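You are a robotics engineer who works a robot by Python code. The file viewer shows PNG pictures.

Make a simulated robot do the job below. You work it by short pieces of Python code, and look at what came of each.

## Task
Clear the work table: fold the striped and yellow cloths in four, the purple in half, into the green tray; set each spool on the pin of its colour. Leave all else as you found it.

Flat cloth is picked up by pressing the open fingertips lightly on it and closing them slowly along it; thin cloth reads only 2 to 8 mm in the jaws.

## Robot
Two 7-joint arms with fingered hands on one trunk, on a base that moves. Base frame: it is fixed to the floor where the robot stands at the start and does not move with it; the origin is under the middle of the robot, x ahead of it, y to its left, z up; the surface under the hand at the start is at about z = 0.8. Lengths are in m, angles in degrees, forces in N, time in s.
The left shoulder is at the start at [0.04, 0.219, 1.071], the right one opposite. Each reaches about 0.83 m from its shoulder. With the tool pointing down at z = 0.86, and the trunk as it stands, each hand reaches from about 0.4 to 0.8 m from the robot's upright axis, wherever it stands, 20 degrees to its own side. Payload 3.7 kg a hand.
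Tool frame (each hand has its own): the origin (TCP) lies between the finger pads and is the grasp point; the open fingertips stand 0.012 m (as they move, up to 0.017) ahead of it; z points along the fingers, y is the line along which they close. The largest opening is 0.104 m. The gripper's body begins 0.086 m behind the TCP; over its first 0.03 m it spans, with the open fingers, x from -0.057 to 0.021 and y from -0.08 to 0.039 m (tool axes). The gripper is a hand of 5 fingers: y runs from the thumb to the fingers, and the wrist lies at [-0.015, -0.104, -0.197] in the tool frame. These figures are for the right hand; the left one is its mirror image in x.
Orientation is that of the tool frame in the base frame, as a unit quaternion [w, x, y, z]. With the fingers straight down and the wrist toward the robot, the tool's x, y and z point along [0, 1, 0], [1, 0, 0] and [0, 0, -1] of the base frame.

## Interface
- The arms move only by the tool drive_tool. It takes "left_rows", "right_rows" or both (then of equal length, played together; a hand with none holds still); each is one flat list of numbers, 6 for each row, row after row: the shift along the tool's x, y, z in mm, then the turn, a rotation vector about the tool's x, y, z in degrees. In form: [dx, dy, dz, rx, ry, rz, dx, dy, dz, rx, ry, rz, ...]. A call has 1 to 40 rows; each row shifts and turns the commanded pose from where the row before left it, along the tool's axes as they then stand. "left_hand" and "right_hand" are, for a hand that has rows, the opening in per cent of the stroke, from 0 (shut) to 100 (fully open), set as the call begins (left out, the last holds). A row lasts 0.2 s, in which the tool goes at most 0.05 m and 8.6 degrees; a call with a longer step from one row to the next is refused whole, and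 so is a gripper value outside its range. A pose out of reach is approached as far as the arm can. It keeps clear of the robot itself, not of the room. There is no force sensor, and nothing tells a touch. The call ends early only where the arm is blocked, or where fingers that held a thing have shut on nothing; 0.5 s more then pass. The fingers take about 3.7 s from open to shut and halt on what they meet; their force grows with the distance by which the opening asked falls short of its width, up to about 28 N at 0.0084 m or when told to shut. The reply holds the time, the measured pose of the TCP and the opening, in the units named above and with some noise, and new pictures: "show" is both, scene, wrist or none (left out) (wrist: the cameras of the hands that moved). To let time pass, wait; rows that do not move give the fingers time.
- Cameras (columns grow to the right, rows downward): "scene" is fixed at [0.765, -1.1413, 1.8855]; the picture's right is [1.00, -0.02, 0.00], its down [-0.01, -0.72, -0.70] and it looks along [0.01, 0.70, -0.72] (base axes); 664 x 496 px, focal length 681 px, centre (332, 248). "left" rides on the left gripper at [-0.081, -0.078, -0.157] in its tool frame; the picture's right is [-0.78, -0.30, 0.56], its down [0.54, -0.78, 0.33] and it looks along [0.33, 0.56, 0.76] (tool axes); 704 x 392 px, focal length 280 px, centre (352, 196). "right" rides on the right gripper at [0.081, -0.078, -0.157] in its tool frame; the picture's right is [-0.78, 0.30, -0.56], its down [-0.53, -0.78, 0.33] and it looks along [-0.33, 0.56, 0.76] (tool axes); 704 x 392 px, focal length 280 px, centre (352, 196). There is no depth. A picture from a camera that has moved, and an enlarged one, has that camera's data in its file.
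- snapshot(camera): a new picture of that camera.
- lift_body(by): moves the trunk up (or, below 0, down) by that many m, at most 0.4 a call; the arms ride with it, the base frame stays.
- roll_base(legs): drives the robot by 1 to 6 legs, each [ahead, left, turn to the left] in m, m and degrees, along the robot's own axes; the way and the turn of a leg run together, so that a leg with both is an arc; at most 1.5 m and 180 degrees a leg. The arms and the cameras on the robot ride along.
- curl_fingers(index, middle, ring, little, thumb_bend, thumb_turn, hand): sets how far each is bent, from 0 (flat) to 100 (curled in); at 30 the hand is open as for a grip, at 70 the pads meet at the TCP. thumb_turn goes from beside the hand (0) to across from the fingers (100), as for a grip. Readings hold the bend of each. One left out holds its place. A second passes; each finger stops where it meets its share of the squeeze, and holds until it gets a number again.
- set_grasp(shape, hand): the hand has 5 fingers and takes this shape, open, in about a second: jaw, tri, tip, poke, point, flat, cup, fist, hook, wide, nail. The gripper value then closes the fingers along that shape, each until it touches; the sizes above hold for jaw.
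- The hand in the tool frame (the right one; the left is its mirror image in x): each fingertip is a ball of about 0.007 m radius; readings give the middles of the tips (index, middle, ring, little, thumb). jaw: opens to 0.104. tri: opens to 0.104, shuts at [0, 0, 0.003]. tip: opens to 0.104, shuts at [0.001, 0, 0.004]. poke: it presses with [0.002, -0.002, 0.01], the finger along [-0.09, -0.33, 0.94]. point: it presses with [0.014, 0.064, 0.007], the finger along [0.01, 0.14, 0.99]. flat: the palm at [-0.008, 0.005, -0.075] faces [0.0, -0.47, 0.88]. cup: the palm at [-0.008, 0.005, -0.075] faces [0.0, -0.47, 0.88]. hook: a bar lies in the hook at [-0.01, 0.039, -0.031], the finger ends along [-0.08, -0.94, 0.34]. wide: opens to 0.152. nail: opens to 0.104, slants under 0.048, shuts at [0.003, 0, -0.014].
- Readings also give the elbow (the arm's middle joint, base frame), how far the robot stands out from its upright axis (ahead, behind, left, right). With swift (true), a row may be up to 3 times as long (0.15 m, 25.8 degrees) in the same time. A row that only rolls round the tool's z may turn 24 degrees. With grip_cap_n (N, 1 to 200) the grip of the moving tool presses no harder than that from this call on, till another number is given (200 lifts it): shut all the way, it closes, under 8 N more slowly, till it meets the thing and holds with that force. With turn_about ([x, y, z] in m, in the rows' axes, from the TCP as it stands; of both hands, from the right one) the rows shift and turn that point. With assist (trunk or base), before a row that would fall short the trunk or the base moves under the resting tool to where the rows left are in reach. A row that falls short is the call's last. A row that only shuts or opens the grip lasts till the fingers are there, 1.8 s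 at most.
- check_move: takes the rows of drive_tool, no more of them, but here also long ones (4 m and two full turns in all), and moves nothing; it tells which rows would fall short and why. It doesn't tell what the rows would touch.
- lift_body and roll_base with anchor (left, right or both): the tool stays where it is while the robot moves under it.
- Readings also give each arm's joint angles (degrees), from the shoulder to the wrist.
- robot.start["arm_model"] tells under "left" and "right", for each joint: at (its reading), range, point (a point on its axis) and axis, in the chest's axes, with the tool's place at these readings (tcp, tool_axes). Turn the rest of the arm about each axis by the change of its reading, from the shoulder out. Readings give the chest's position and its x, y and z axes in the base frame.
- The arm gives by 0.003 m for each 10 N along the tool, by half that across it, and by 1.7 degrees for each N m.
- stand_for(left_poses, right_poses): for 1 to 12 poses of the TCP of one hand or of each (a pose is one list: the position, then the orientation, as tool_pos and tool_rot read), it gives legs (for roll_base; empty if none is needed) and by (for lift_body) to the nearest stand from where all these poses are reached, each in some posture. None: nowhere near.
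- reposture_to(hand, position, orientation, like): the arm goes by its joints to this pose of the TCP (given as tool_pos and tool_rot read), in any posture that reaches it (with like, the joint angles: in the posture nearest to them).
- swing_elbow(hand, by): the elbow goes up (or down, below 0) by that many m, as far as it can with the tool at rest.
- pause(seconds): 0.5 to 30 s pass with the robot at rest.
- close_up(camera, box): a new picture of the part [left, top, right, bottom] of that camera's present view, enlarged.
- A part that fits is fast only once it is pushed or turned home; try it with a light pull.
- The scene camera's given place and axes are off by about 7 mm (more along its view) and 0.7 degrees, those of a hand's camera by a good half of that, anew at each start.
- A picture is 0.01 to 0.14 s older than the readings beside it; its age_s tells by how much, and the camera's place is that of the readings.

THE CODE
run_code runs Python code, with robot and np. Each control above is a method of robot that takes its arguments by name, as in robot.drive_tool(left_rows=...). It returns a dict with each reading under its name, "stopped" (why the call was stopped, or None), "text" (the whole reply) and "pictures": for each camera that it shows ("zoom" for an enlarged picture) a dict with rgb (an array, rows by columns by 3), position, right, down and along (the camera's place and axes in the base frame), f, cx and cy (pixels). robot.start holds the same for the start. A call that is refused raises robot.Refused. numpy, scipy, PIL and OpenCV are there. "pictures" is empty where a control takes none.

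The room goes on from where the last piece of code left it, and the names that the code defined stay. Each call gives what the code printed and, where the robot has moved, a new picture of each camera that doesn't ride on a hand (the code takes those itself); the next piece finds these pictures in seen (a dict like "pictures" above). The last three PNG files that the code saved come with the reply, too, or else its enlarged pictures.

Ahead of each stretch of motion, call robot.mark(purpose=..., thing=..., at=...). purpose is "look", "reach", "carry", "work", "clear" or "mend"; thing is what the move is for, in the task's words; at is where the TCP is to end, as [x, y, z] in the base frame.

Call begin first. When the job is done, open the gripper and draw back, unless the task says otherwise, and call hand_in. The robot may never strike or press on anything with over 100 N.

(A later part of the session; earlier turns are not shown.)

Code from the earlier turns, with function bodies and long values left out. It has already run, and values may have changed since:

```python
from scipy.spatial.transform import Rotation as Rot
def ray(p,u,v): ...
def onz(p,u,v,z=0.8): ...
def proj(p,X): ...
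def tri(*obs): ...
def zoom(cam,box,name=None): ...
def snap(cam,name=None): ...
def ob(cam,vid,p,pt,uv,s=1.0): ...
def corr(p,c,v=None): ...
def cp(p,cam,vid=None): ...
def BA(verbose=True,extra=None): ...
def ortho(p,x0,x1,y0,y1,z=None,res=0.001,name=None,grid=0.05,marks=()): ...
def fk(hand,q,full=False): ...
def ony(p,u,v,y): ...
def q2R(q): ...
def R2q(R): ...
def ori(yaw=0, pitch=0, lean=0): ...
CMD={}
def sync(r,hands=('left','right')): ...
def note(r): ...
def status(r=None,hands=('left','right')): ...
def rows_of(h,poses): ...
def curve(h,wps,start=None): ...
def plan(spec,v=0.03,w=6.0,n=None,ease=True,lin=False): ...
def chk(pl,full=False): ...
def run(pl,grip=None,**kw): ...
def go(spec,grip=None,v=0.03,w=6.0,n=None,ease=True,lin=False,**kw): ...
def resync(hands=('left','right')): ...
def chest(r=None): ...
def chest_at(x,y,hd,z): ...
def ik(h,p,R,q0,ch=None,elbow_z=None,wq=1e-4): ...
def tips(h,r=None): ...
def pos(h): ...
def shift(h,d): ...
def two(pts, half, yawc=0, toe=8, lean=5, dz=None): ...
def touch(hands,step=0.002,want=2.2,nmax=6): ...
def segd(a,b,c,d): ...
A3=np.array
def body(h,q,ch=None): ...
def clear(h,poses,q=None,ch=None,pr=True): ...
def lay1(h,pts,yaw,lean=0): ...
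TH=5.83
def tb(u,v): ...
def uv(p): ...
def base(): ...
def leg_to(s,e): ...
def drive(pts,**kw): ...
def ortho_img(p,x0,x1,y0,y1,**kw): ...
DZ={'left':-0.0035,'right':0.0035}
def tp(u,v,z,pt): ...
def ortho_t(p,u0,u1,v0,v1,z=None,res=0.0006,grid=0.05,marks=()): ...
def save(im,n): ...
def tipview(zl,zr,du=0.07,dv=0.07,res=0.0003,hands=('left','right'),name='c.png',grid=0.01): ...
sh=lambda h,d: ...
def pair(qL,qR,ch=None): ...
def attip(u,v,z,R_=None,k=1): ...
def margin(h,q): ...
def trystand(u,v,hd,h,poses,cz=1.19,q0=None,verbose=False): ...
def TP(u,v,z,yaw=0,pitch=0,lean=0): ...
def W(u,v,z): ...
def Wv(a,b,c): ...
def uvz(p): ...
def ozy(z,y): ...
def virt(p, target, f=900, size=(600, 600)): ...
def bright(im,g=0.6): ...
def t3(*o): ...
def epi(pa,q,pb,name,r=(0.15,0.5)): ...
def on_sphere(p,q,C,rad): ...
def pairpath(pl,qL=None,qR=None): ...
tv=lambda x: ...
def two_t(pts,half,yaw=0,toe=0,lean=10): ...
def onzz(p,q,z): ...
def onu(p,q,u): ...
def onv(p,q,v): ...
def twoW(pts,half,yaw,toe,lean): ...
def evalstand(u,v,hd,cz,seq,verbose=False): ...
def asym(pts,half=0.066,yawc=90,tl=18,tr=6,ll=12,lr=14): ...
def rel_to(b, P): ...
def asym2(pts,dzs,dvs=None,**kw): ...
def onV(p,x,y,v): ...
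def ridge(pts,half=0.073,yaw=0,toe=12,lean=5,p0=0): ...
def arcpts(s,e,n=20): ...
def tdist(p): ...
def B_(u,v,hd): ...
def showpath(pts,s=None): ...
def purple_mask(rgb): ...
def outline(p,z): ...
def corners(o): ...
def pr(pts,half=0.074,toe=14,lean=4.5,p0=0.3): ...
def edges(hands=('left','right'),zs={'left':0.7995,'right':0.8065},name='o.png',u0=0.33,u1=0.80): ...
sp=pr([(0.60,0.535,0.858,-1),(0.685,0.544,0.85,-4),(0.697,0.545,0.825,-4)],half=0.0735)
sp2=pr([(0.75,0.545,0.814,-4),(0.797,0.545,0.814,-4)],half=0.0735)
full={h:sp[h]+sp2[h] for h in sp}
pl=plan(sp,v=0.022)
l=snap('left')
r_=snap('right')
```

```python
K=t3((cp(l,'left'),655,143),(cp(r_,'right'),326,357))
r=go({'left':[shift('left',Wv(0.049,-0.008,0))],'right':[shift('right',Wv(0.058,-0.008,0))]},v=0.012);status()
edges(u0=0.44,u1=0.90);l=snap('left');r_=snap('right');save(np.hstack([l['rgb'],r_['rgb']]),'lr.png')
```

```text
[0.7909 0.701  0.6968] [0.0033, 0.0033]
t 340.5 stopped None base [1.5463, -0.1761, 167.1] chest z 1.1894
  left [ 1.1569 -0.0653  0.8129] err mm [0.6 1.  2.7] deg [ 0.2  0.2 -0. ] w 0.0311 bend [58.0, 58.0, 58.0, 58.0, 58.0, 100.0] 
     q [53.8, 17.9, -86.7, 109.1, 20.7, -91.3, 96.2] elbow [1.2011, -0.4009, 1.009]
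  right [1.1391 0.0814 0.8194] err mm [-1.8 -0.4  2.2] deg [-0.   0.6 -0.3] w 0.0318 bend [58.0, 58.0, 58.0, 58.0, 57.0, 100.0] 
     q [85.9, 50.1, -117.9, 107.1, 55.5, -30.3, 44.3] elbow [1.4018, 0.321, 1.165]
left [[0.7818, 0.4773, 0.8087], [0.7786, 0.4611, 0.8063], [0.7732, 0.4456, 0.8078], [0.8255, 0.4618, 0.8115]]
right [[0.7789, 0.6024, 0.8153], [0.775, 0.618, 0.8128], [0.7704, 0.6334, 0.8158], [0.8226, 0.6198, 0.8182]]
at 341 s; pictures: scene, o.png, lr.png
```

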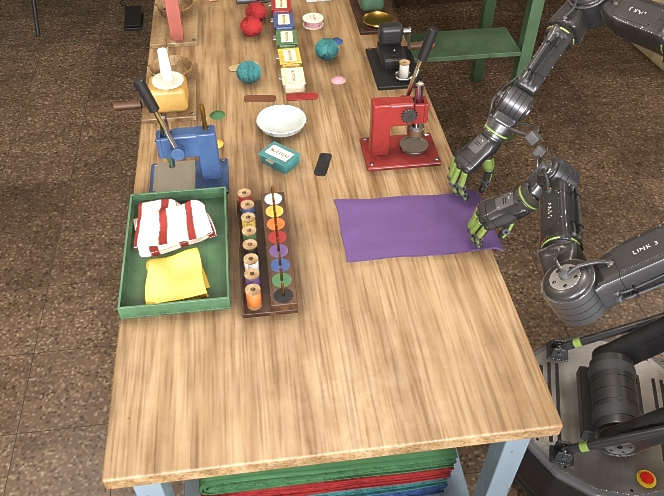

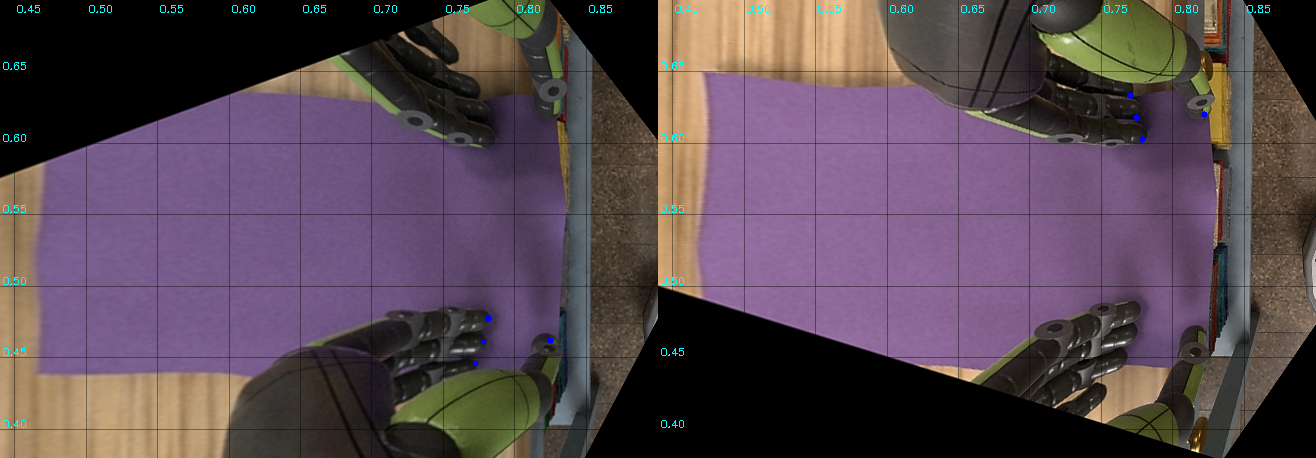

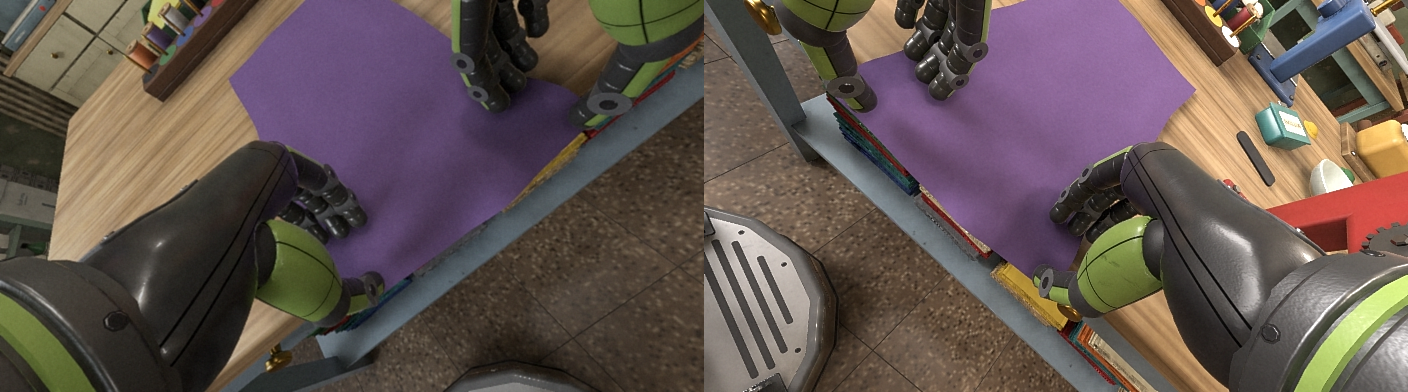

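```python
GS=(1.42,0.535,180)
def flatH(pts,half=0.085,yaw=180,toe=11):
    a=np.radians(yaw);lv=Wv(-np.sin(a),np.cos(a),0);out={'left':[],'right':[]}
    for u,v,z,pt in pts:
        Rp=Rot.from_rotvec(-np.radians(pt-88)*lv)
        for h,s in(('left',1),('right',-1)):
            out[h].append((W(u,v,z+DZ[h])+s*half*lv,Rp*ori(TH+yaw-s*toe,88,0)))
    return out
P=rel_to(GS,flatH([(0.89,0.535,0.97,45)],0.09))
sp={h:[shift(h,[0,0,0.035])]+P[h] for h in P}
for h in P: print(h,uvz(P[h][0][0]).round(3))
pl=plan(sp,v=0.028,w=7);chk(pl);qL,qR=pairpath(pl);clear('left',pl['left']);clear('right',pl['right']);print(len(pl['left']))
showpath([B_(*GS)])
ch=chest_at(*tb(GS[0],GS[1]),TH+GS[2],1.07)
seq=flatH([(0.89,0.535,0.85,45),(0.87,0.535,0.79,88),(0.80,0.535,0.785,88),(0.81,0.535,0.80,88),(0.78,0.535,0.95,80),(0.80,0.535,1.1,70),(0.85,0.535,1.21,65)])
for h,q in(('left',qL),('right',qR)):
    for p,R in seq[h]:
        q,e,el=ik(h,p,R,q,ch);print(h,q.round(0),round(e,4),uvz(el).round(3))
print(evalstand(*GS,1.07,seq))
```

```text
left [0.647 0.402 0.966]
right [0.705 0.572 0.973]
check: every row is in reach
left fingertips at the last pose, as now bent (base frame): [[0.994, -0.135, 0.981], [0.988, -0.151, 0.979], [0.983, -0.167, 0.981], [0.985, -0.185, 0.988], [1.024, -0.149, 0.948]]
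right fingertips at the last pose, as now bent (base frame): [[1.03, 0.027, 0.988], [1.032, 0.043, 0.985], [1.036, 0.059, 0.986], [1.044, 0.076, 0.994], [1.064, 0.025, 0.955]]
pair (np.float64(0.005), 'cam', 'cam', 0) [ 64.  44. -94. 121. -23. -70. 104.] [ 63.  44. -92. 121. -22. -70. 102.]
left min clearance (np.float64(0.266), 'cam', 'redhead', 0) lowest 0.955 ik err 0.0 end q [ 64.  44. -94. 121. -23. -70. 104.] elbow [ 1.205 -0.532  1.081]
right min clearance (np.float64(0.1), 'palm', 'redhead', 1) lowest 0.977 ik err 0.0 end q [ 63.  44. -92. 121. -22. -70. 102.] elbow [1.395 0.295 1.079]
12
[-0.2042, -0.2559, 18.73] min/max table dist 0.398 0.626 min y -0.17
left [ 63.  43. -94. 121. -23. -71. 104.] 0.0 [1.162 0.115 0.959]
left [  54.   25. -114.   77.  -76.  -95.  139.] 0.0 [1.147 0.2   0.891]
left [  55.   17. -112.   58.  -73.  -87.  150.] 0.0 [1.133 0.239 0.889]
left [  57.   20. -112.   65.  -73.  -88.  146.] 0.0 [1.132 0.223 0.898]
left [  76.   32. -107.   93.  -54.  -74.  130.] 0.0 [1.114 0.162 0.997]
left [  98.   40. -101.  112.  -19.  -66.  110.] 0.0 [1.127 0.128 1.102]
left [115.  42. -94. 118.  10. -67.  97.] 0.0 [1.155 0.118 1.174]
right [ 63.  43. -92. 122. -22. -71. 102.] 0.0 [1.164 0.956 0.958]
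right [  54.   26. -113.   78.  -76.  -94.  138.] 0.0 [1.148 0.874 0.893]
right [  55.   18. -111.   60.  -74.  -87.  149.] 0.0 [1.133 0.836 0.891]
right [  57.   21. -111.   67.  -74.  -87.  145.] 0.0 [1.133 0.852 0.9  ]
right [  76.   33. -105.   94.  -54.  -73.  129.] 0.0 [1.116 0.91  0.998]
right [ 98.  40. -99. 112. -19. -65. 109.] 0.0 [1.128 0.942 1.102]
right [115.  42. -93. 118.  11. -66.  96.] 0.0 [1.156 0.952 1.174]
(np.float64(0.0), 23, 22, np.float64(0.126), np.float64(0.022))
at 341 s; pictures: scene
```

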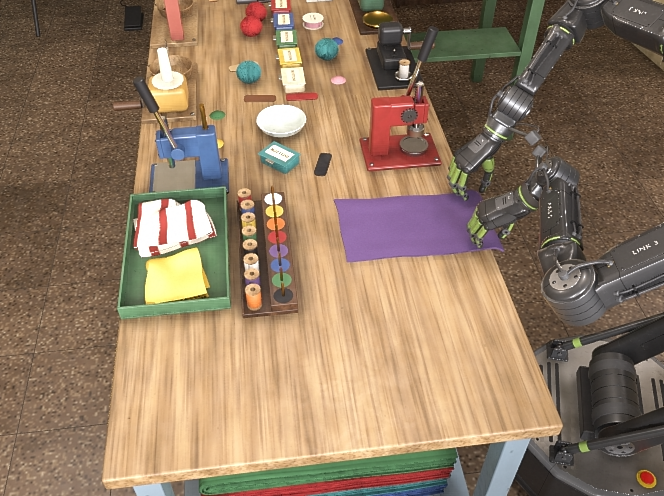

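```python
robot.mark(purpose='reach',thing='purple cloth',at=[float(x) for x in W(0.81,0.535,0.80)])
r=run(pl,grip={'left':62,'right':62})
r=drive([B_(*GS)])
r=note(robot.lift_body(by=-0.12));sync(r);status();print(uv(base()),base()[2]-TH,uvz(pos('left')),uvz(pos('right')))
l=snap('left');r_=snap('right');save(np.hstack([l['rgb'],r_['rgb']]),'lr.png')
zs_=cp(zoom('scene',[430,170,550,280],'a.png'),'scene')
```

```text
[[-0.2041, -0.2559, 18.73]]
t 347.9 stopped None base [1.7643, 0.0703, -174.2] chest z 1.0702
  left [ 1.2458 -0.0759  0.8473] err mm [0. 0. 0.] deg [0. 0. 0.] w 0.064 bend [45.0, 45.0, 46.0, 45.0, 45.0, 100.0] 
     q [64.0, 44.3, -94.2, 121.2, -23.3, -69.8, 104.2] elbow [1.5549, -0.381, 0.9641]
  right [1.2278 0.1026 0.8545] err mm [0. 0. 0.] deg [0. 0. 0.] w 0.0644 bend [45.0, 45.0, 45.0, 45.0, 46.0, 99.0] 
     q [64.2, 43.3, -93.1, 121.7, -22.0, -71.1, 102.7] elbow [1.4681, 0.4628, 0.9628]
[1.4199 0.5397] -180.03 [0.8892 0.4469 0.8473] [0.8894 0.6263 0.8545]
at 348 s; pictures: scene, lr.png, a.png
```

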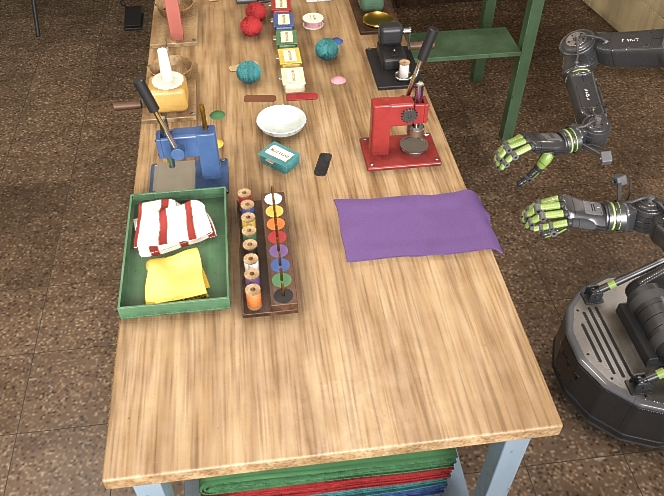

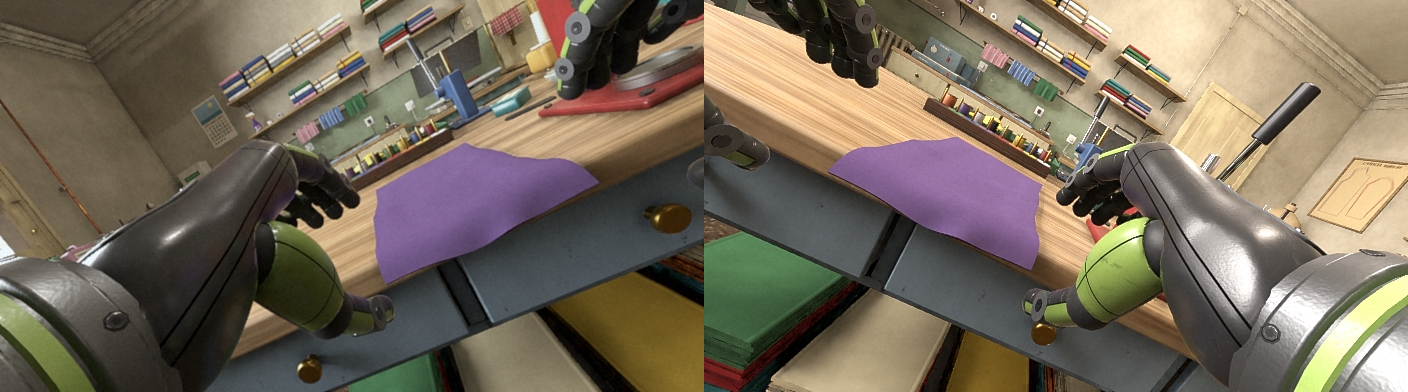

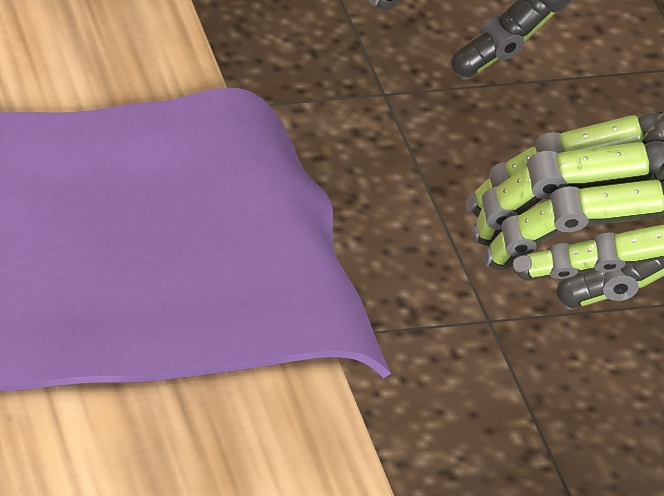

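```python
L=cp(l,'left');Rr=cp(r_,'right')
print('left corner');CL=t3((L,385.5,284),(Rr,125,173));t3((L,385.5,284),(zs_,389,376))
print('right corner');CR=t3((L,599,182),(Rr,328,270.5))
print('knobs');t3((L,673,218),(Rr,339,334))
print('drawer gap');t3((L,472,326),(Rr,162,277));t3((L,491,320),(Rr,183,287))
print('mid hem');
for u in(0.815,0.825): print(onu(L,(487,243),u),onu(Rr,(235,232),u))
print('table top edge',[uvz(onz(L,*q,0.7945)).round(4) for q in[(700,108),(620,150),(250,325)]],[uvz(onz(Rr,*q,0.8015)).round(4) for q in[(10,88),(100,140),(440,300)]])
print('table bottom edge',[onu(L,q,0.797) for q in[(700,145),(620,184),(240,357)]],[onu(Rr,q,0.795) for q in[(110,171),(460,338)]])
print(onu(L,(309,370),0.79))
zl=zoom('left',[340,120,620,310],'a.png');zr=zoom('right',[100,120,380,300],'b.png')
```

```text
left corner
[0.7969 0.4318 0.7748] [0.0067, 0.0067]
[0.8266 0.4364 0.7827] [0.0008, 0.0008]
right corner
[0.8123 0.6426 0.7833] [0.0056, 0.0056]
knobs
[0.7962 0.6968 0.7108] [0.0055, 0.0055]
drawer gap
[0.7607 0.4886 0.6586] [0.0071, 0.0071]
[0.751  0.5123 0.6486] [0.0077, 0.0077]
mid hem
[0.815  0.5371 0.771 ] [0.815  0.5469 0.7855]
[0.825  0.5354 0.7767] [0.825  0.5481 0.7906]
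table top edge [array([0.8052, 0.7367, 0.7945]), array([0.8108, 0.668 , 0.7945]), array([0.8016, 0.2732, 0.7945])] [array([0.7849, 0.32  , 0.8015]), array([0.7998, 0.4081, 0.8015]), array([0.78  , 0.7875, 0.8015])]
table bottom edge [array([0.797 , 0.736 , 0.7598]), array([0.797 , 0.6676, 0.7582]), array([0.797 , 0.2336, 0.7619])] [array([0.795 , 0.4214, 0.7766]), array([0.795 , 0.8275, 0.7761])]
[0.79   0.2933 0.7048]
at 348 s; pictures: a.png, b.png
```

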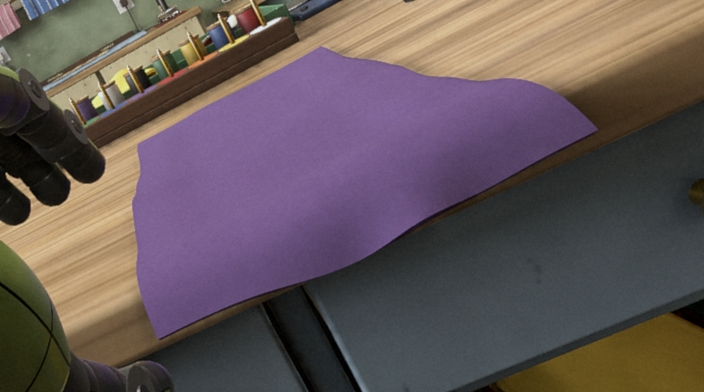

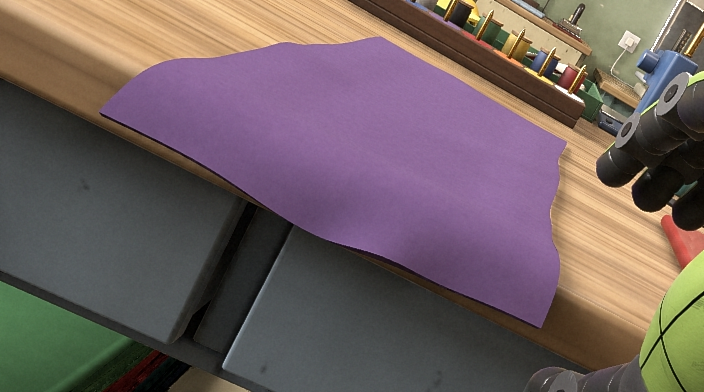

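```python
sp=flatH([(0.875,0.538,0.812,72),(0.848,0.539,0.797,86)],0.084)
pl=plan(sp,v=0.025,w=6.5);chk(pl);pairpath(pl);print(len(pl['left']))
r=run(pl);status()
for h in CMD: print(h,[uvz(x).round(4).tolist() for x in tips(h)])
l=snap('left');r_=snap('right');save(np.hstack([l['rgb'],r_['rgb']]),'lr.png')
zs_=cp(zoom('scene',[450,170,550,270],'a.png'),'scene')
```

```text
check: every row is in reach
left fingertips at the last pose, as now bent (base frame): [[1.198, -0.066, 0.831], [1.197, -0.083, 0.831], [1.199, -0.1, 0.831], [1.209, -0.116, 0.835], [1.204, -0.072, 0.752]]
right fingertips at the last pose, as now bent (base frame): [[1.182, 0.088, 0.838], [1.177, 0.104, 0.839], [1.176, 0.12, 0.839], [1.183, 0.139, 0.841], [1.187, 0.095, 0.758]]
pair (np.float64(0.02), 'cam', 'cam', 4) [  51.   26. -103.   76.  -80.  -85.  139.] [  51.   27. -103.   77.  -80.  -84.  138.]
8
t 350.3 stopped None base [1.7643, 0.0703, -174.2] chest z 1.0698
  left [ 1.2039 -0.0721  0.7926] err mm [-0.1 -0.1 -0.9] deg [ 0.2 -0.3 -0. ] w 0.064 bend [45.0, 45.0, 46.0, 45.0, 45.0, 100.0] 
     q [49.1, 26.7, -101.0, 76.6, -81.3, -83.7, 138.1] elbow [1.5449, -0.2986, 0.8761]
  right [1.1872 0.0951 0.7994] err mm [ 0.3 -0.  -1.1] deg [ 0.  -0.   0.2] w 0.0644 bend [45.0, 45.0, 45.0, 45.0, 46.0, 99.0] 
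     q [49.3, 27.3, -100.3, 77.9, -81.8, -82.8, 137.5] elbow [1.477, 0.389, 0.8781]
left [[0.8415, 0.462, 0.8312], [0.8393, 0.445, 0.8306], [0.8393, 0.4273, 0.8313], [0.8485, 0.4116, 0.8349], [0.8482, 0.4563, 0.7524]]
right [[0.8434, 0.616, 0.8375], [0.8387, 0.6326, 0.8389], [0.8393, 0.6494, 0.8386], [0.8486, 0.6681, 0.8411], [0.8478, 0.6227, 0.7582]]
at 350 s; pictures: scene, lr.png, a.png
```

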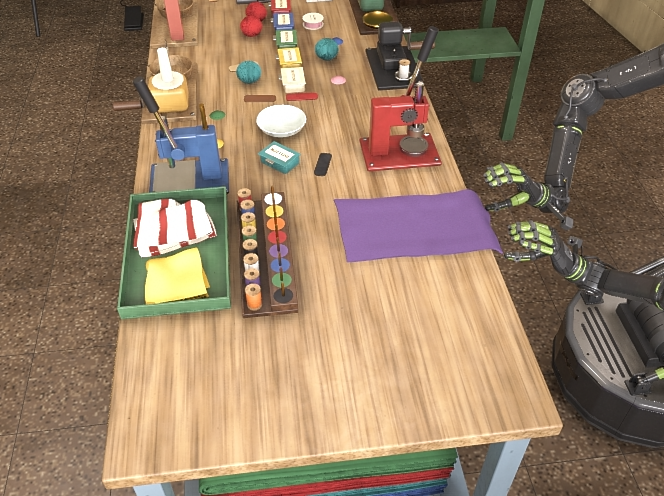

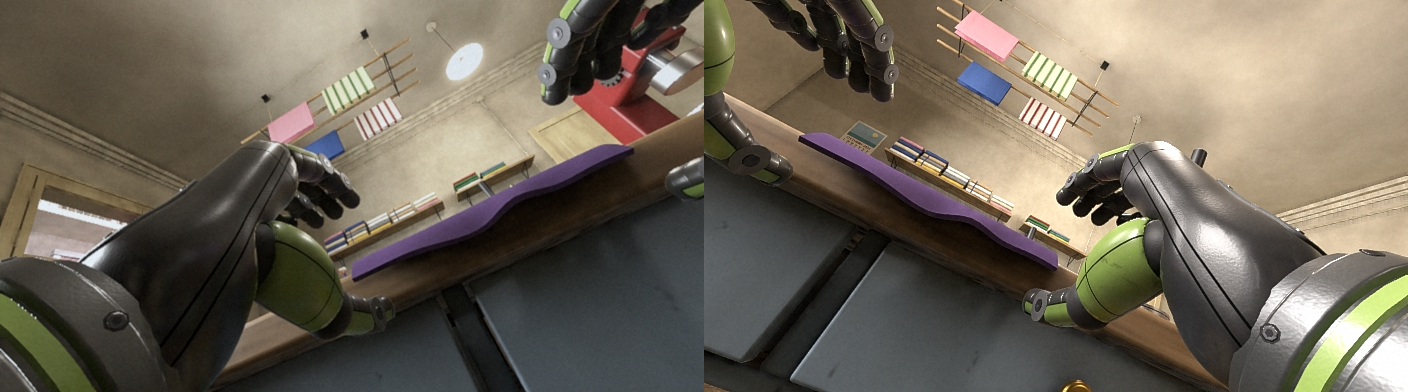

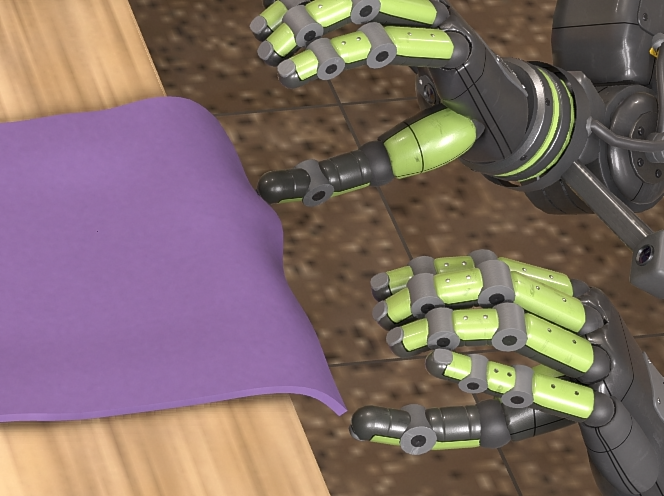

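```python
tl=tips('left');tr_=tips('right')
print('proj L thumb',proj(zs_,tl[4]+[0,0,0.0035]),'R thumb',proj(zs_,tr_[4]-[0,0,0.0035]),'L idx',proj(zs_,tl[0]+[0,0,0.0035]))
print('seen L thumb',uvz(onz(zs_,366,422,0.756)),'R',uvz(onz(zs_,273,186,0.755)))
print('edge',[uvz(onz(zs_,*q,0.798)).round(4) for q in[(128,2),(163,92),(292,400),(329,493)]])
L2=cp(l,'left');R2=cp(r_,'right')
print('left corner');t3((L2,352,274),(zs_,346,411));t3((L2,352,274),(L,385.5,284))
print('right corner');t3((R2,353,265),(Rr,328,270.5));t3((L2,635,149),(L,599,182))
print('table bottom edge');
for u in (0.795,0.80,0.805): print(u,[onu(L2,q,u)[2] for q in[(430,292),(660,192)]],[onu(R2,q,u)[2] for q in[(170,230),(315,291)]],'top',[onu(L2,q,u)[2] for q in[(690,116),(255,320)]],[onu(R2,q,u)[2] for q in[(60,115),(365,272)]])
```

```text
proj L thumb [365.3975 417.1319] R thumb [260.5539 177.6149] L idx [380.7847 286.926 ]
seen L thumb [0.8474 0.4532 0.756 ] R [0.852  0.6157 0.755 ]
edge [array([0.7982, 0.7129, 0.798 ]), array([0.7973, 0.6435, 0.798 ]), array([0.7985, 0.4327, 0.798 ]), array([0.798 , 0.3763, 0.798 ])]
left corner
[0.8269 0.4374 0.7854] [0.0021, 0.0021]
[0.8306 0.4391 0.7857] [0.001, 0.001]
right corner
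[0.8207 0.6397 0.7939] [0.0007, 0.0007]
[0.823  0.6376 0.7825] [0.0005, 0.0005]
table bottom edge
0.795 [np.float64(0.758), np.float64(0.7577)] [np.float64(0.7661), np.float64(0.7697)] top [np.float64(0.7946), np.float64(0.7964)] [np.float64(0.8058), np.float64(0.8012)]
0.8 [np.float64(0.7574), np.float64(0.757)] [np.float64(0.7653), np.float64(0.7688)] top [np.float64(0.7931), np.float64(0.7949)] [np.float64(0.8041), np.float64(0.7996)]
0.805 [np.float64(0.7567), np.float64(0.7564)] [np.float64(0.7645), np.float64(0.7679)] top [np.float64(0.7917), np.float64(0.7934)] [np.float64(0.8025), np.float64(0.798)]
at 350 s; pictures: none, as the robot has not moved
```

```python
sp=flatH([(0.822,0.539,0.799,87),(0.8105,0.539,0.802,88)],0.084)
sp['right']=[(p+Wv(-0.003,0.001,0),R) for p,R in sp['right']]
r=go(sp,n=4)
pl={h:[CMD[h]]*10 for h in CMD}
r=run(pl,grip={'left':0,'right':0});status()
for h in CMD: print(h,[uvz(x).round(4).tolist() for x in tips(h)])
l=snap('left');r_=snap('right');save(np.hstack([l['rgb'],r_['rgb']]),'lr.png')
zs_=cp(zoom('scene',[440,170,540,270],'a.png'),'scene')
```

```text
t 357.0 stopped None base [1.7643, 0.0703, -174.2] chest z 1.0698
  left [ 1.1681 -0.0769  0.8007] err mm [ 1.4 -1.1  2.2] deg [-0.1  0.2  0.1] w 0.0 bend [70.0, 71.0, 72.0, 72.0, 62.0, 100.0] 
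     q [50.8, 22.6, -99.6, 66.4, -82.3, -81.7, 143.9] elbow [1.5301, -0.279, 0.8779]
  right [1.1486 0.0914 0.8073] err mm [ 2.1 -0.6  1.8] deg [0.1 0.3 0.2] w 0.0 bend [70.0, 70.0, 73.0, 72.0, 70.0, 100.0] 
     q [51.3, 23.0, -98.8, 67.1, -82.8, -80.4, 143.8] elbow [1.4649, 0.365, 0.8798]
left [[0.8094, 0.4618, 0.8012], [0.8064, 0.4459, 0.8013], [0.8054, 0.4267, 0.7998], [0.816, 0.4087, 0.8027], [0.8104, 0.4565, 0.7858]]
right [[0.8065, 0.6164, 0.8077], [0.8004, 0.6343, 0.8113], [0.8059, 0.6504, 0.8046], [0.8125, 0.6685, 0.8093], [0.8062, 0.6231, 0.7952]]
at 357 s; pictures: scene, lr.png, a.png
```

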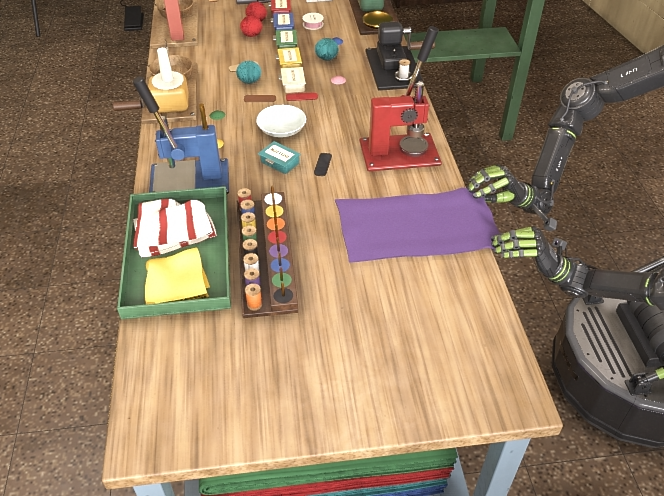

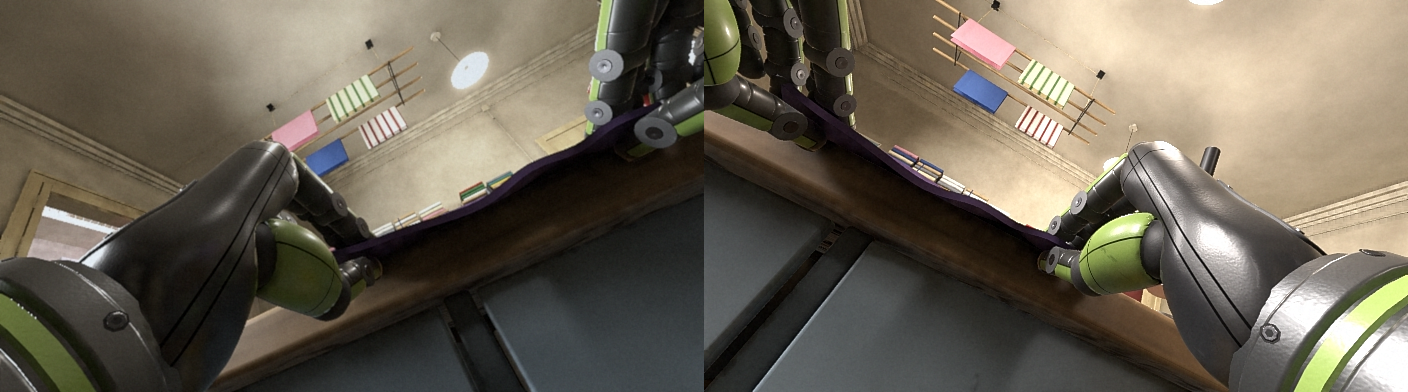

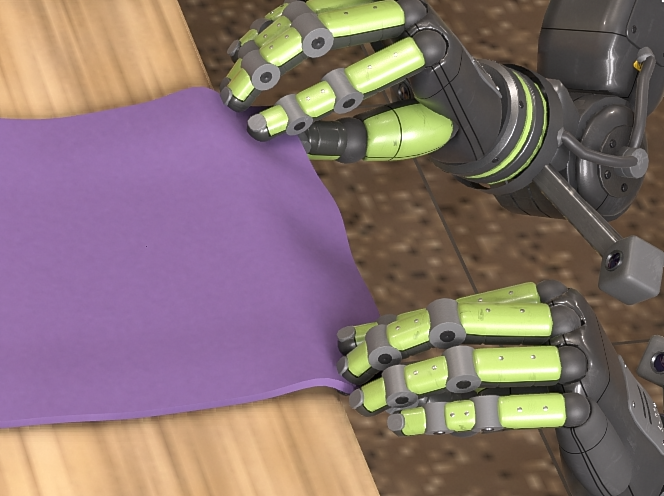

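```python
VC=0.495
def fold_path(pts,vc=VC): return flatH([(u,vc,z,pt) for u,z,pt in pts],0.084,0)
seq=fold_path([(-0.05,1.175,65),(0.025,1.175,65),(0.04,1.135,65),(0.12,1.07,65),(0.20,0.995,65),(0.14,0.925,60),(0.062,0.87,55),(0.0,0.88,50),(-0.04,0.95,45)])
for st in [(-0.58,0.495,0),(-0.56,0.45,4),(-0.56,0.40,8),(-0.60,0.42,5)]: print(st,evalstand(*st,1.07,seq))
print(evalstand(-0.57,0.44,4,1.07,seq,True))
TS=(-0.57,0.44,4)
route=[B_(1.25,-0.42,128),B_(-0.10,-0.58,62),B_(-0.55,-0.10,22),B_(*TS)]
def unwrap_route(route):
    out=[];h=base()[2]
    for e in route:
        e=list(e);e[2]=h+(e[2]-h+180)%360-180;h=e[2];out.append(e)
    return out
route=unwrap_route(route);showpath(route)
s0=base()
for e in route:
    print([tuple(uv(p+0.53*A3([np.cos(np.radians(hd)),np.sin(np.radians(hd))])).round(2).tolist()) for p,hd in arcpts(s0,e,6)]);s0=e
```

```text
(-0.58, 0.495, 0) (np.float64(0.0), 15, 16, np.float64(0.055), np.float64(0.02))
(-0.56, 0.45, 4) (np.float64(0.0), 12, 12, np.float64(0.055), np.float64(0.02))
(-0.56, 0.4, 8) (np.float64(0.0), 15, 14, np.float64(0.055), np.float64(0.02))
(-0.6, 0.42, 5) (np.float64(0.0), 21, 21, np.float64(0.055), np.float64(0.02))
   left [ 82.  47. -61. 130.   6. -68.  76.] [-0.334  0.896  1.048]
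   right [ 88.  34. -67. 129.   1. -88.  76.] [-0.233  0.082  1.07 ]
   left [ 82.  41. -63. 114.   3. -56.  75.] [-0.313  0.875  1.045]
   right [ 87.  33. -68. 115.  -1. -74.  77.] [-0.231  0.085  1.064]
   left [ 76.  41. -64. 112.  -4. -53.  79.] [-0.314  0.872  1.02 ]
   right [ 82.  34. -70. 113.  -7. -71.  81.] [-0.234  0.083  1.041]
   left [ 70.  33. -64.  92. -18. -39.  86.] [-0.296  0.836  0.983]
   right [ 76.  30. -73.  95. -19. -56.  90.] [-0.23   0.102  1.009]
   left [ 63.  19. -56.  64. -45. -22. 102.] [-0.275  0.767  0.944]
   right [ 72.  21. -74.  69. -36. -41. 106.] [-0.222  0.148  0.981]
   left [ 55.  27. -60.  80. -39. -31.  98.] [-0.313  0.806  0.911]
   right [ 64.  27. -77.  84. -34. -50. 103.] [-0.244  0.117  0.948]
   left [ 46.  35. -63.  97. -36. -40.  95.] [-0.359  0.842  0.889]
   right [ 57.  32. -79. 100. -33. -61. 101.] [-0.271  0.09   0.921]
   left [ 46.  42. -65. 114. -24. -50.  88.] [-0.379  0.874  0.904]
   right [ 56.  36. -80. 115. -25. -71.  94.] [-0.28   0.072  0.924]
   left [ 55.  47. -64. 127.  -3. -63.  79.] [-0.368  0.893  0.947]
   right [ 64.  36. -74. 128.  -8. -84.  84.] [-0.263  0.07   0.958]
(np.float64(0.0), 14, 15, np.float64(0.055), np.float64(0.02))
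[-0.2777, 0.9698, -51.97] min/max table dist 0.611 0.669 min y -0.9
[-0.0441, 1.4369, -66.0] min/max table dist 0.589 0.709 min y -1.28
[-0.0135, 0.6714, -40.0] min/max table dist 0.527 0.579 min y -1.19
[0.1024, 0.5328, -18.0] min/max table dist 0.56 0.582 min y -0.74
[(0.93, 0.46), (0.96, 0.37), (0.97, 0.27), (0.97, 0.18), (0.95, 0.09), (0.92, -0.0)]
[(0.81, -0.08), (0.69, -0.14), (0.55, -0.17), (0.41, -0.18), (0.28, -0.16), (0.15, -0.11)]
[(0.1, -0.09), (0.06, -0.06), (0.03, -0.02), (-0.01, 0.01), (-0.04, 0.05), (-0.06, 0.1)]
[(-0.06, 0.16), (-0.07, 0.23), (-0.06, 0.29), (-0.06, 0.35), (-0.05, 0.41), (-0.04, 0.48)]
at 357 s; pictures: none, as the robot has not moved
```

```python
S=cp(snap('scene'),'scene');print([uv(onz(S,0,y,0)).round(2).tolist() for y in (200,300,400,490)])
TS=(-0.60,0.43,5)
route=unwrap_route([B_(1.20,-0.32,130),B_(-0.15,-0.44,62),B_(-0.56,-0.04,20),B_(*TS)]);showpath(route)
s0=base()
for e in route:
    print([tuple(uv(p+0.53*A3([np.cos(np.radians(hd)),np.sin(np.radians(hd))])).round(2).tolist()) for p,hd in arcpts(s0,e,6)]);s0=e
sp=flatH([(0.812,0.539,0.86,85),(0.815,0.539,0.98,78),(0.84,0.539,1.10,70),(0.885,0.539,1.175,65)],0.084)
sp['right']=[(p+Wv(-0.003,0.001,0),R) for p,R in sp['right']]
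pl=plan(sp,v=0.026);chk(pl);pairpath(pl);clear('right',pl['right'])
robot.mark(purpose='carry',thing='purple cloth',at=[float(x) for x in W(0.025,VC,1.17)])
r=run(pl);status()
l=snap('left');r_=snap('right');save(np.hstack([l['rgb'],r_['rgb']]),'lr.png')
zs_=cp(zoom('scene',[430,20,664,290],'a.png'),'scene')
```

```text
[[-0.76, 1.7], [-0.65, 1.14], [-0.57, 0.72], [-0.51, 0.42]]
[-0.1696, 0.9003, -49.97] min/max table dist 0.517 0.644 min y -0.81
[0.0231, 1.4381, -68.0] min/max table dist 0.465 0.591 min y -1.16
[-0.0481, 0.5839, -42.0] min/max table dist 0.462 0.561 min y -1.05
[0.0629, 0.4689, -15.0] min/max table dist 0.565 0.602 min y -0.68
[(0.91, 0.46), (0.92, 0.39), (0.92, 0.31), (0.91, 0.23), (0.89, 0.16), (0.86, 0.09)]
[(0.75, 0.01), (0.62, -0.04), (0.49, -0.06), (0.35, -0.06), (0.22, -0.03), (0.1, 0.03)]
[(0.07, 0.04), (0.04, 0.05), (0.01, 0.07), (-0.02, 0.09), (-0.04, 0.11), (-0.06, 0.14)]
[(-0.07, 0.2), (-0.08, 0.25), (-0.08, 0.31), (-0.08, 0.36), (-0.08, 0.42), (-0.07, 0.48)]
check: every row is in reach
left fingertips at the last pose, as now bent (base frame): [[1.237, -0.061, 1.17], [1.236, -0.077, 1.169], [1.238, -0.096, 1.167], [1.249, -0.113, 1.175], [1.246, -0.066, 1.156]]
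right fingertips at the last pose, as now bent (base frame): [[1.219, 0.091, 1.177], [1.21, 0.111, 1.177], [1.216, 0.126, 1.172], [1.219, 0.144, 1.181], [1.223, 0.099, 1.165]]
pair (np.float64(0.021), 'cam', 'cam', 0) [ 96.  43. -77. 127.   4. -75.  87.] [ 97.  43. -77. 126.   5. -74.  86.]
right min clearance (np.float64(0.146), 'palm', 'redhead', 6) lowest 0.672 ik err 0.0 end q [ 97.  43. -77. 126.   5. -74.  86.] elbow [1.448 0.461 1.104]
t 361.7 stopped None base [1.7643, 0.0703, -174.2] chest z 1.068
  left [ 1.2409 -0.0687  1.1707] err mm [ 0.1 -0.4 -0.8] deg [-0.1  0.1  0. ] w 0.0 bend [70.0, 72.0, 72.0, 72.0, 62.0, 100.0] 
     q [95.3, 43.1, -76.2, 127.9, 3.6, -75.7, 85.7] elbow [1.527, -0.379, 1.0961]
  right [1.2209 0.0995 1.1773] err mm [ 0.2 -0.1 -1.2] deg [0.1 0.1 0.1] w 0.0 bend [70.0, 70.0, 72.0, 72.0, 70.0, 100.0] 
     q [97.0, 43.3, -76.9, 126.9, 5.0, -74.1, 86.1] elbow [1.4461, 0.4622, 1.1031]
at 363 s; pictures: scene, lr.png, a.png
```

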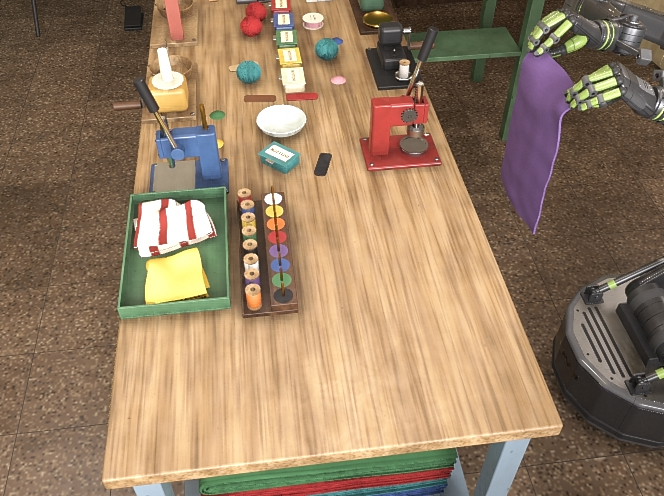

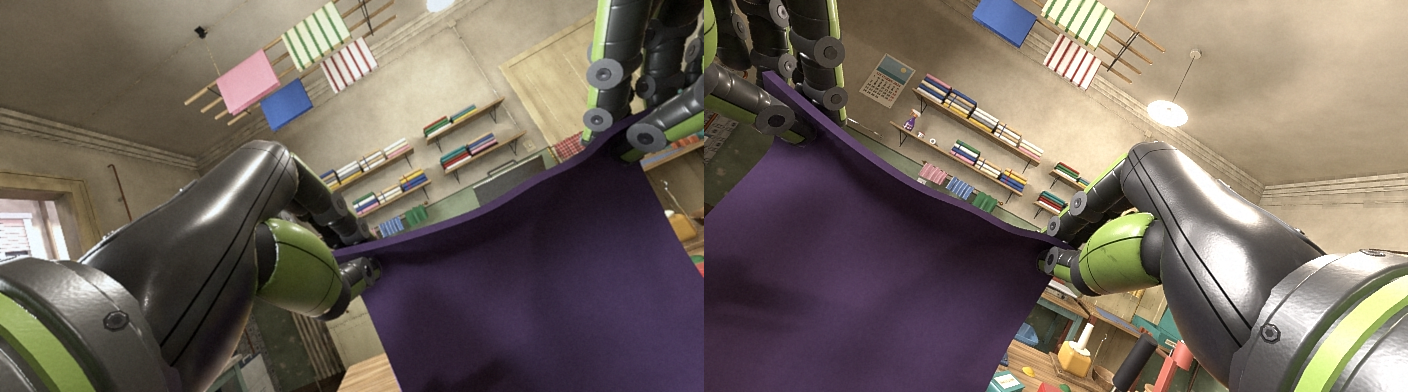

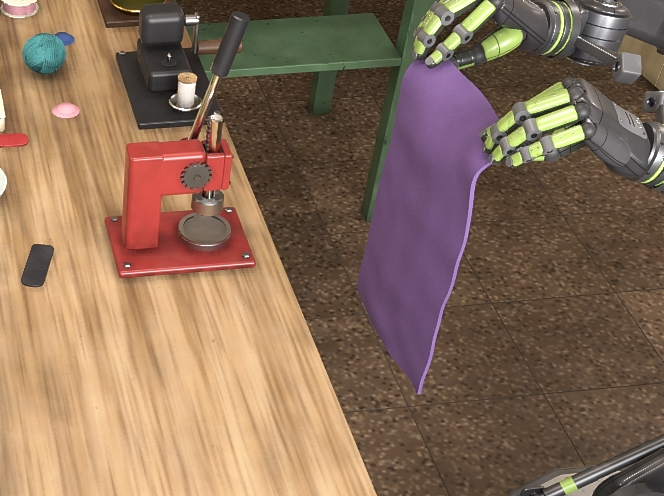

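```python
r=drive(route);status();print(uv(base()),base()[2]-TH,uvz(pos('left')),uvz(pos('right')))
l=snap('left');r_=snap('right');save(np.hstack([l['rgb'],r_['rgb']]),'lr.png')
zs_=cp(zoom('scene',[0,60,300,340],'a.png'),'scene')
```

```text
[[-0.1696, 0.9003, -49.97], [0.0231, 1.4381, -68.0], [-0.0481, 0.5839, -42.0], [0.0629, 0.4689, -15.0]]
t 382.1 stopped None base [-0.2595, -0.2527, 10.4] chest z 1.068
  left [ 0.2551 -0.0723  1.1703] err mm [0. 0. 0.] deg [0. 0. 0.] w 0.0 bend [70.0, 72.0, 72.0, 72.0, 62.0, 100.0] 
     q [95.2, 43.1, -76.2, 127.9, 3.5, -75.7, 85.8] elbow [-0.057, 0.212, 1.096]
  right [ 0.2889 -0.238   1.1773] err mm [0. 0. 0.] deg [0. 0. 0.] w 0.0 bend [71.0, 70.0, 72.0, 72.0, 70.0, 100.0] 
     q [97.0, 43.3, -76.9, 126.9, 5.0, -74.1, 86.1] elbow [0.0952, -0.619, 1.103]
[-0.6263  0.4239] 4.57 [-0.096   0.5511  1.1703] [-0.0792  0.3828  1.1773]
at 384 s; pictures: scene, lr.png, a.png
```

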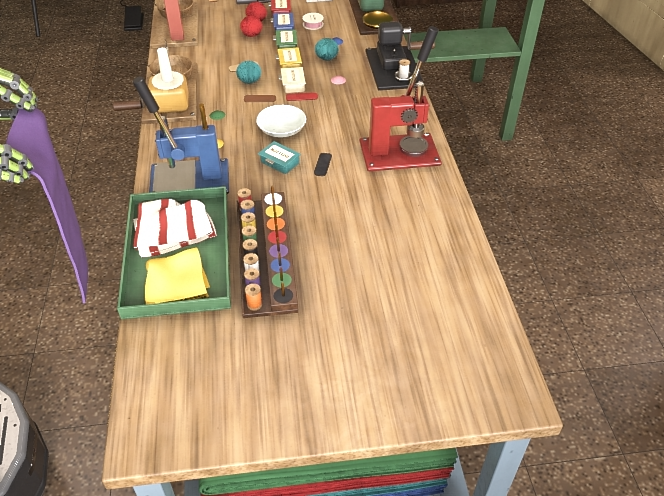

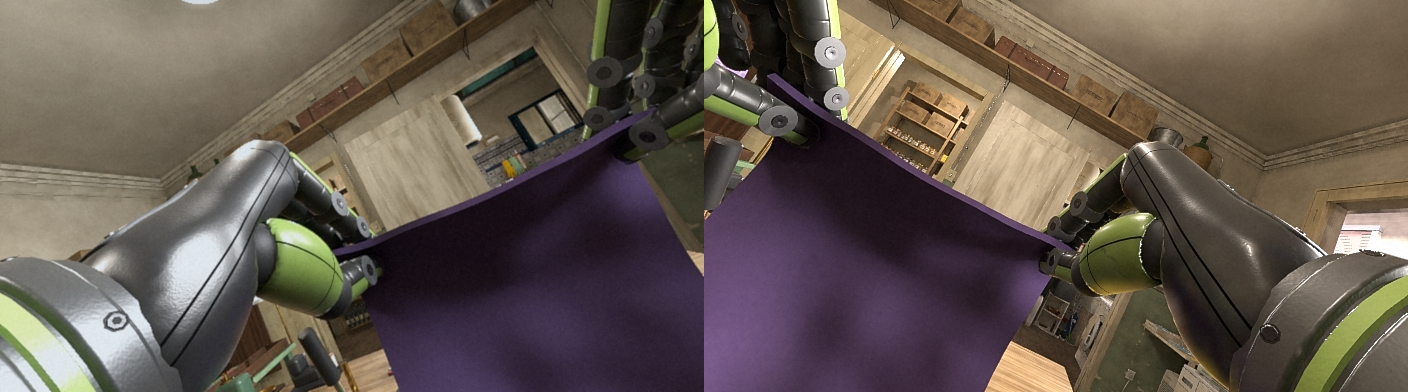

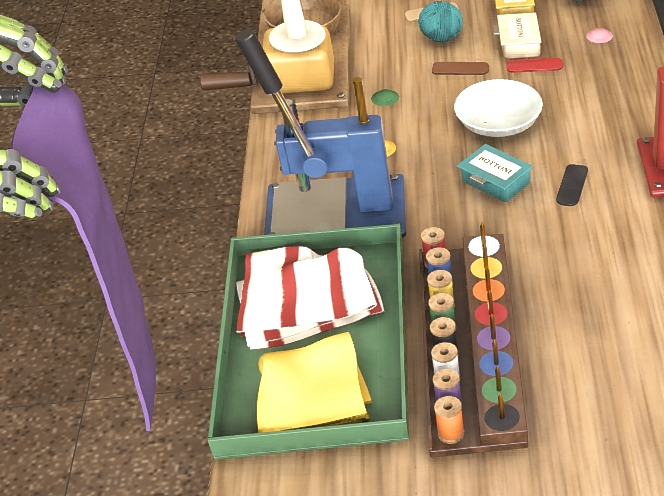

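```python
for v in(0.355,0.365,0.375): print(uvz(onV(zs_,148,431,v)).round(4))
def fp(pts,vc=VC,du=0.0):
    sp=flatH([(u,vc,z,pt) for u,z,pt in pts],0.0845,0)
    sp['right']=[(p+Wv(0.003+du,0,0),R) for p,R in sp['right']];return sp
sp=fp([(-0.03,1.185,65),(0.012,1.18,65),(0.03,1.14,65),(0.11,1.08,65),(0.19,1.0,65),(0.13,0.925,60),(0.062,0.87,55),(0.0,0.88,50)])
pl=plan(sp,v=0.03);print(len(pl['left']));chk(pl);pairpath(pl);clear('left',pl['left'])
```

```text
[-0.0606  0.355   0.8399]
[-0.0646  0.365   0.8285]
[-0.0686  0.375   0.8171]
26
check: every row is in reach
left fingertips at the last pose, as now bent (base frame): [[0.351, -0.043, 0.877], [0.349, -0.024, 0.872], [0.349, -0.008, 0.872], [0.341, 0.009, 0.882], [0.339, -0.04, 0.865]]
right fingertips at the last pose, as now bent (base frame): [[0.368, -0.194, 0.883], [0.377, -0.212, 0.882], [0.372, -0.229, 0.879], [0.371, -0.247, 0.888], [0.362, -0.204, 0.871]]
pair (np.float64(0.021), 'cam', 'cam', 0) [ 60.  41. -78. 101. -24. -45. 100.] [ 67.  32. -88. 102. -21. -67. 102.]
left min clearance (np.float64(0.055), 'palm', 'lever', 14) lowest 0.838 ik err 0.0 end q [ 60.  41. -78. 101. -24. -45. 100.] elbow [-0.079  0.201  0.947]
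at 384 s; pictures: scene
```

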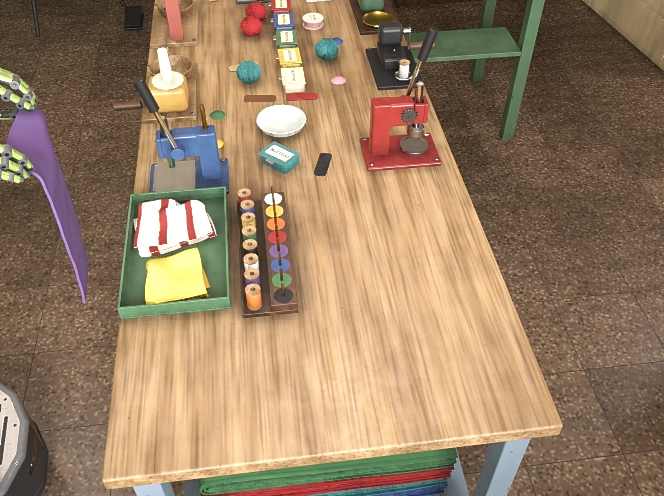

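```python
sp=fp([(-0.04,1.186,65),(0.006,1.184,65),(0.014,1.168,65),(0.024,1.14,65)]);
for h in sp: sp[h][0]=(sp[h][0][0]+Wv(0,-0.012,0),sp[h][0][1])
pl=plan(sp,v=0.013);print(len(pl['left']))
r=run(pl);status()
zs_=cp(zoom('scene',[70,150,270,340],'a.png'),'scene')
```

```text
15
t 387.8 stopped None base [-0.2595, -0.2526, 10.4] chest z 1.0676
  left [ 0.3711 -0.0328  1.1366] err mm [-0.5 -0.9  0.1] deg [ 0.  -0.1 -0.2] w 0.0 bend [70.0, 72.0, 72.0, 72.0, 62.0, 100.0] 
     q [87.4, 41.6, -76.2, 103.0, -4.8, -46.0, 89.3] elbow [-0.0489, 0.206, 1.0621]
  right [ 0.3914 -0.2011  1.1434] err mm [-0.4 -1.4 -0.1] deg [ 0.1  0.1 -0. ] w 0.0 bend [71.0, 70.0, 72.0, 72.0, 70.0, 100.0] 
     q [92.3, 32.0, -81.1, 103.8, -5.2, -66.6, 89.5] elbow [0.1232, -0.5609, 1.0821]
at 388 s; pictures: scene, a.png
```

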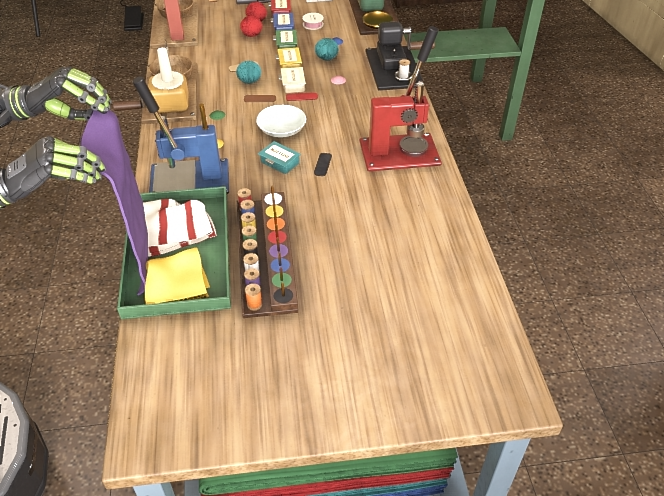

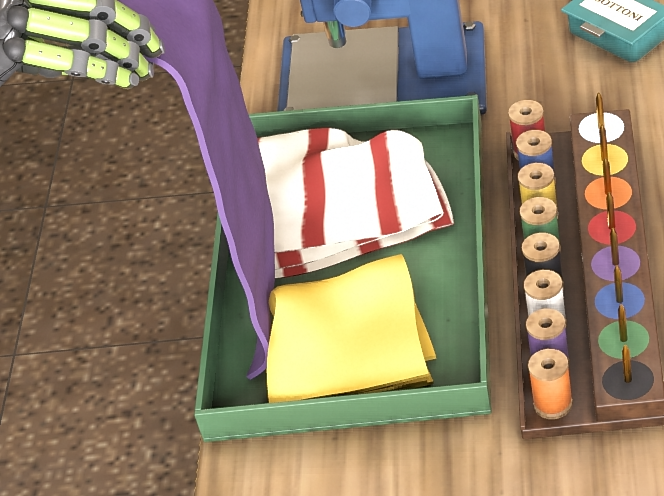

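```python
print(uvz(onz(zs_,249,378,0.805)))
sp=fp([(0.07,1.118,65),(0.125,1.07,65),(0.178,1.012,65)])
robot.mark(purpose='work',thing='purple cloth',at=[float(x) for x in W(0.178,VC,1.012)])
pl=plan(sp,v=0.015);print(len(pl['left']))
r=run(pl);status()
zs_=cp(zoom('scene',[70,150,270,340],'a.png'),'scene')
l=snap('left');r_=snap('right');save(np.hstack([l['rgb'],r_['rgb']]),'lr.png')
```

```text
[0.0355 0.3947 0.805 ]
17
t 393.2 stopped None base [-0.2595, -0.2526, 10.4] chest z 1.0679
  left [ 0.5246 -0.0173  1.0084] err mm [-0.2 -1.1 -0.1] deg [-0.  -0.2  0. ] w 0.0 bend [70.0, 72.0, 72.0, 72.0, 62.0, 100.0] 
     q [70.6, 16.0, -60.5, 52.0, -53.4, -16.8, 115.7] elbow [0.018, 0.091, 0.9749]
  right [ 0.5445 -0.185   1.0158] err mm [-0.5 -1.   0.3] deg [ 0.2  0.1 -0.2] w 0.0 bend [71.0, 70.0, 72.0, 72.0, 70.0, 100.0] 
     q [79.3, 16.5, -81.7, 58.1, -33.1, -38.9, 112.3] elbow [0.133, -0.477, 1.0139]
at 394 s; pictures: scene, a.png, lr.png
```

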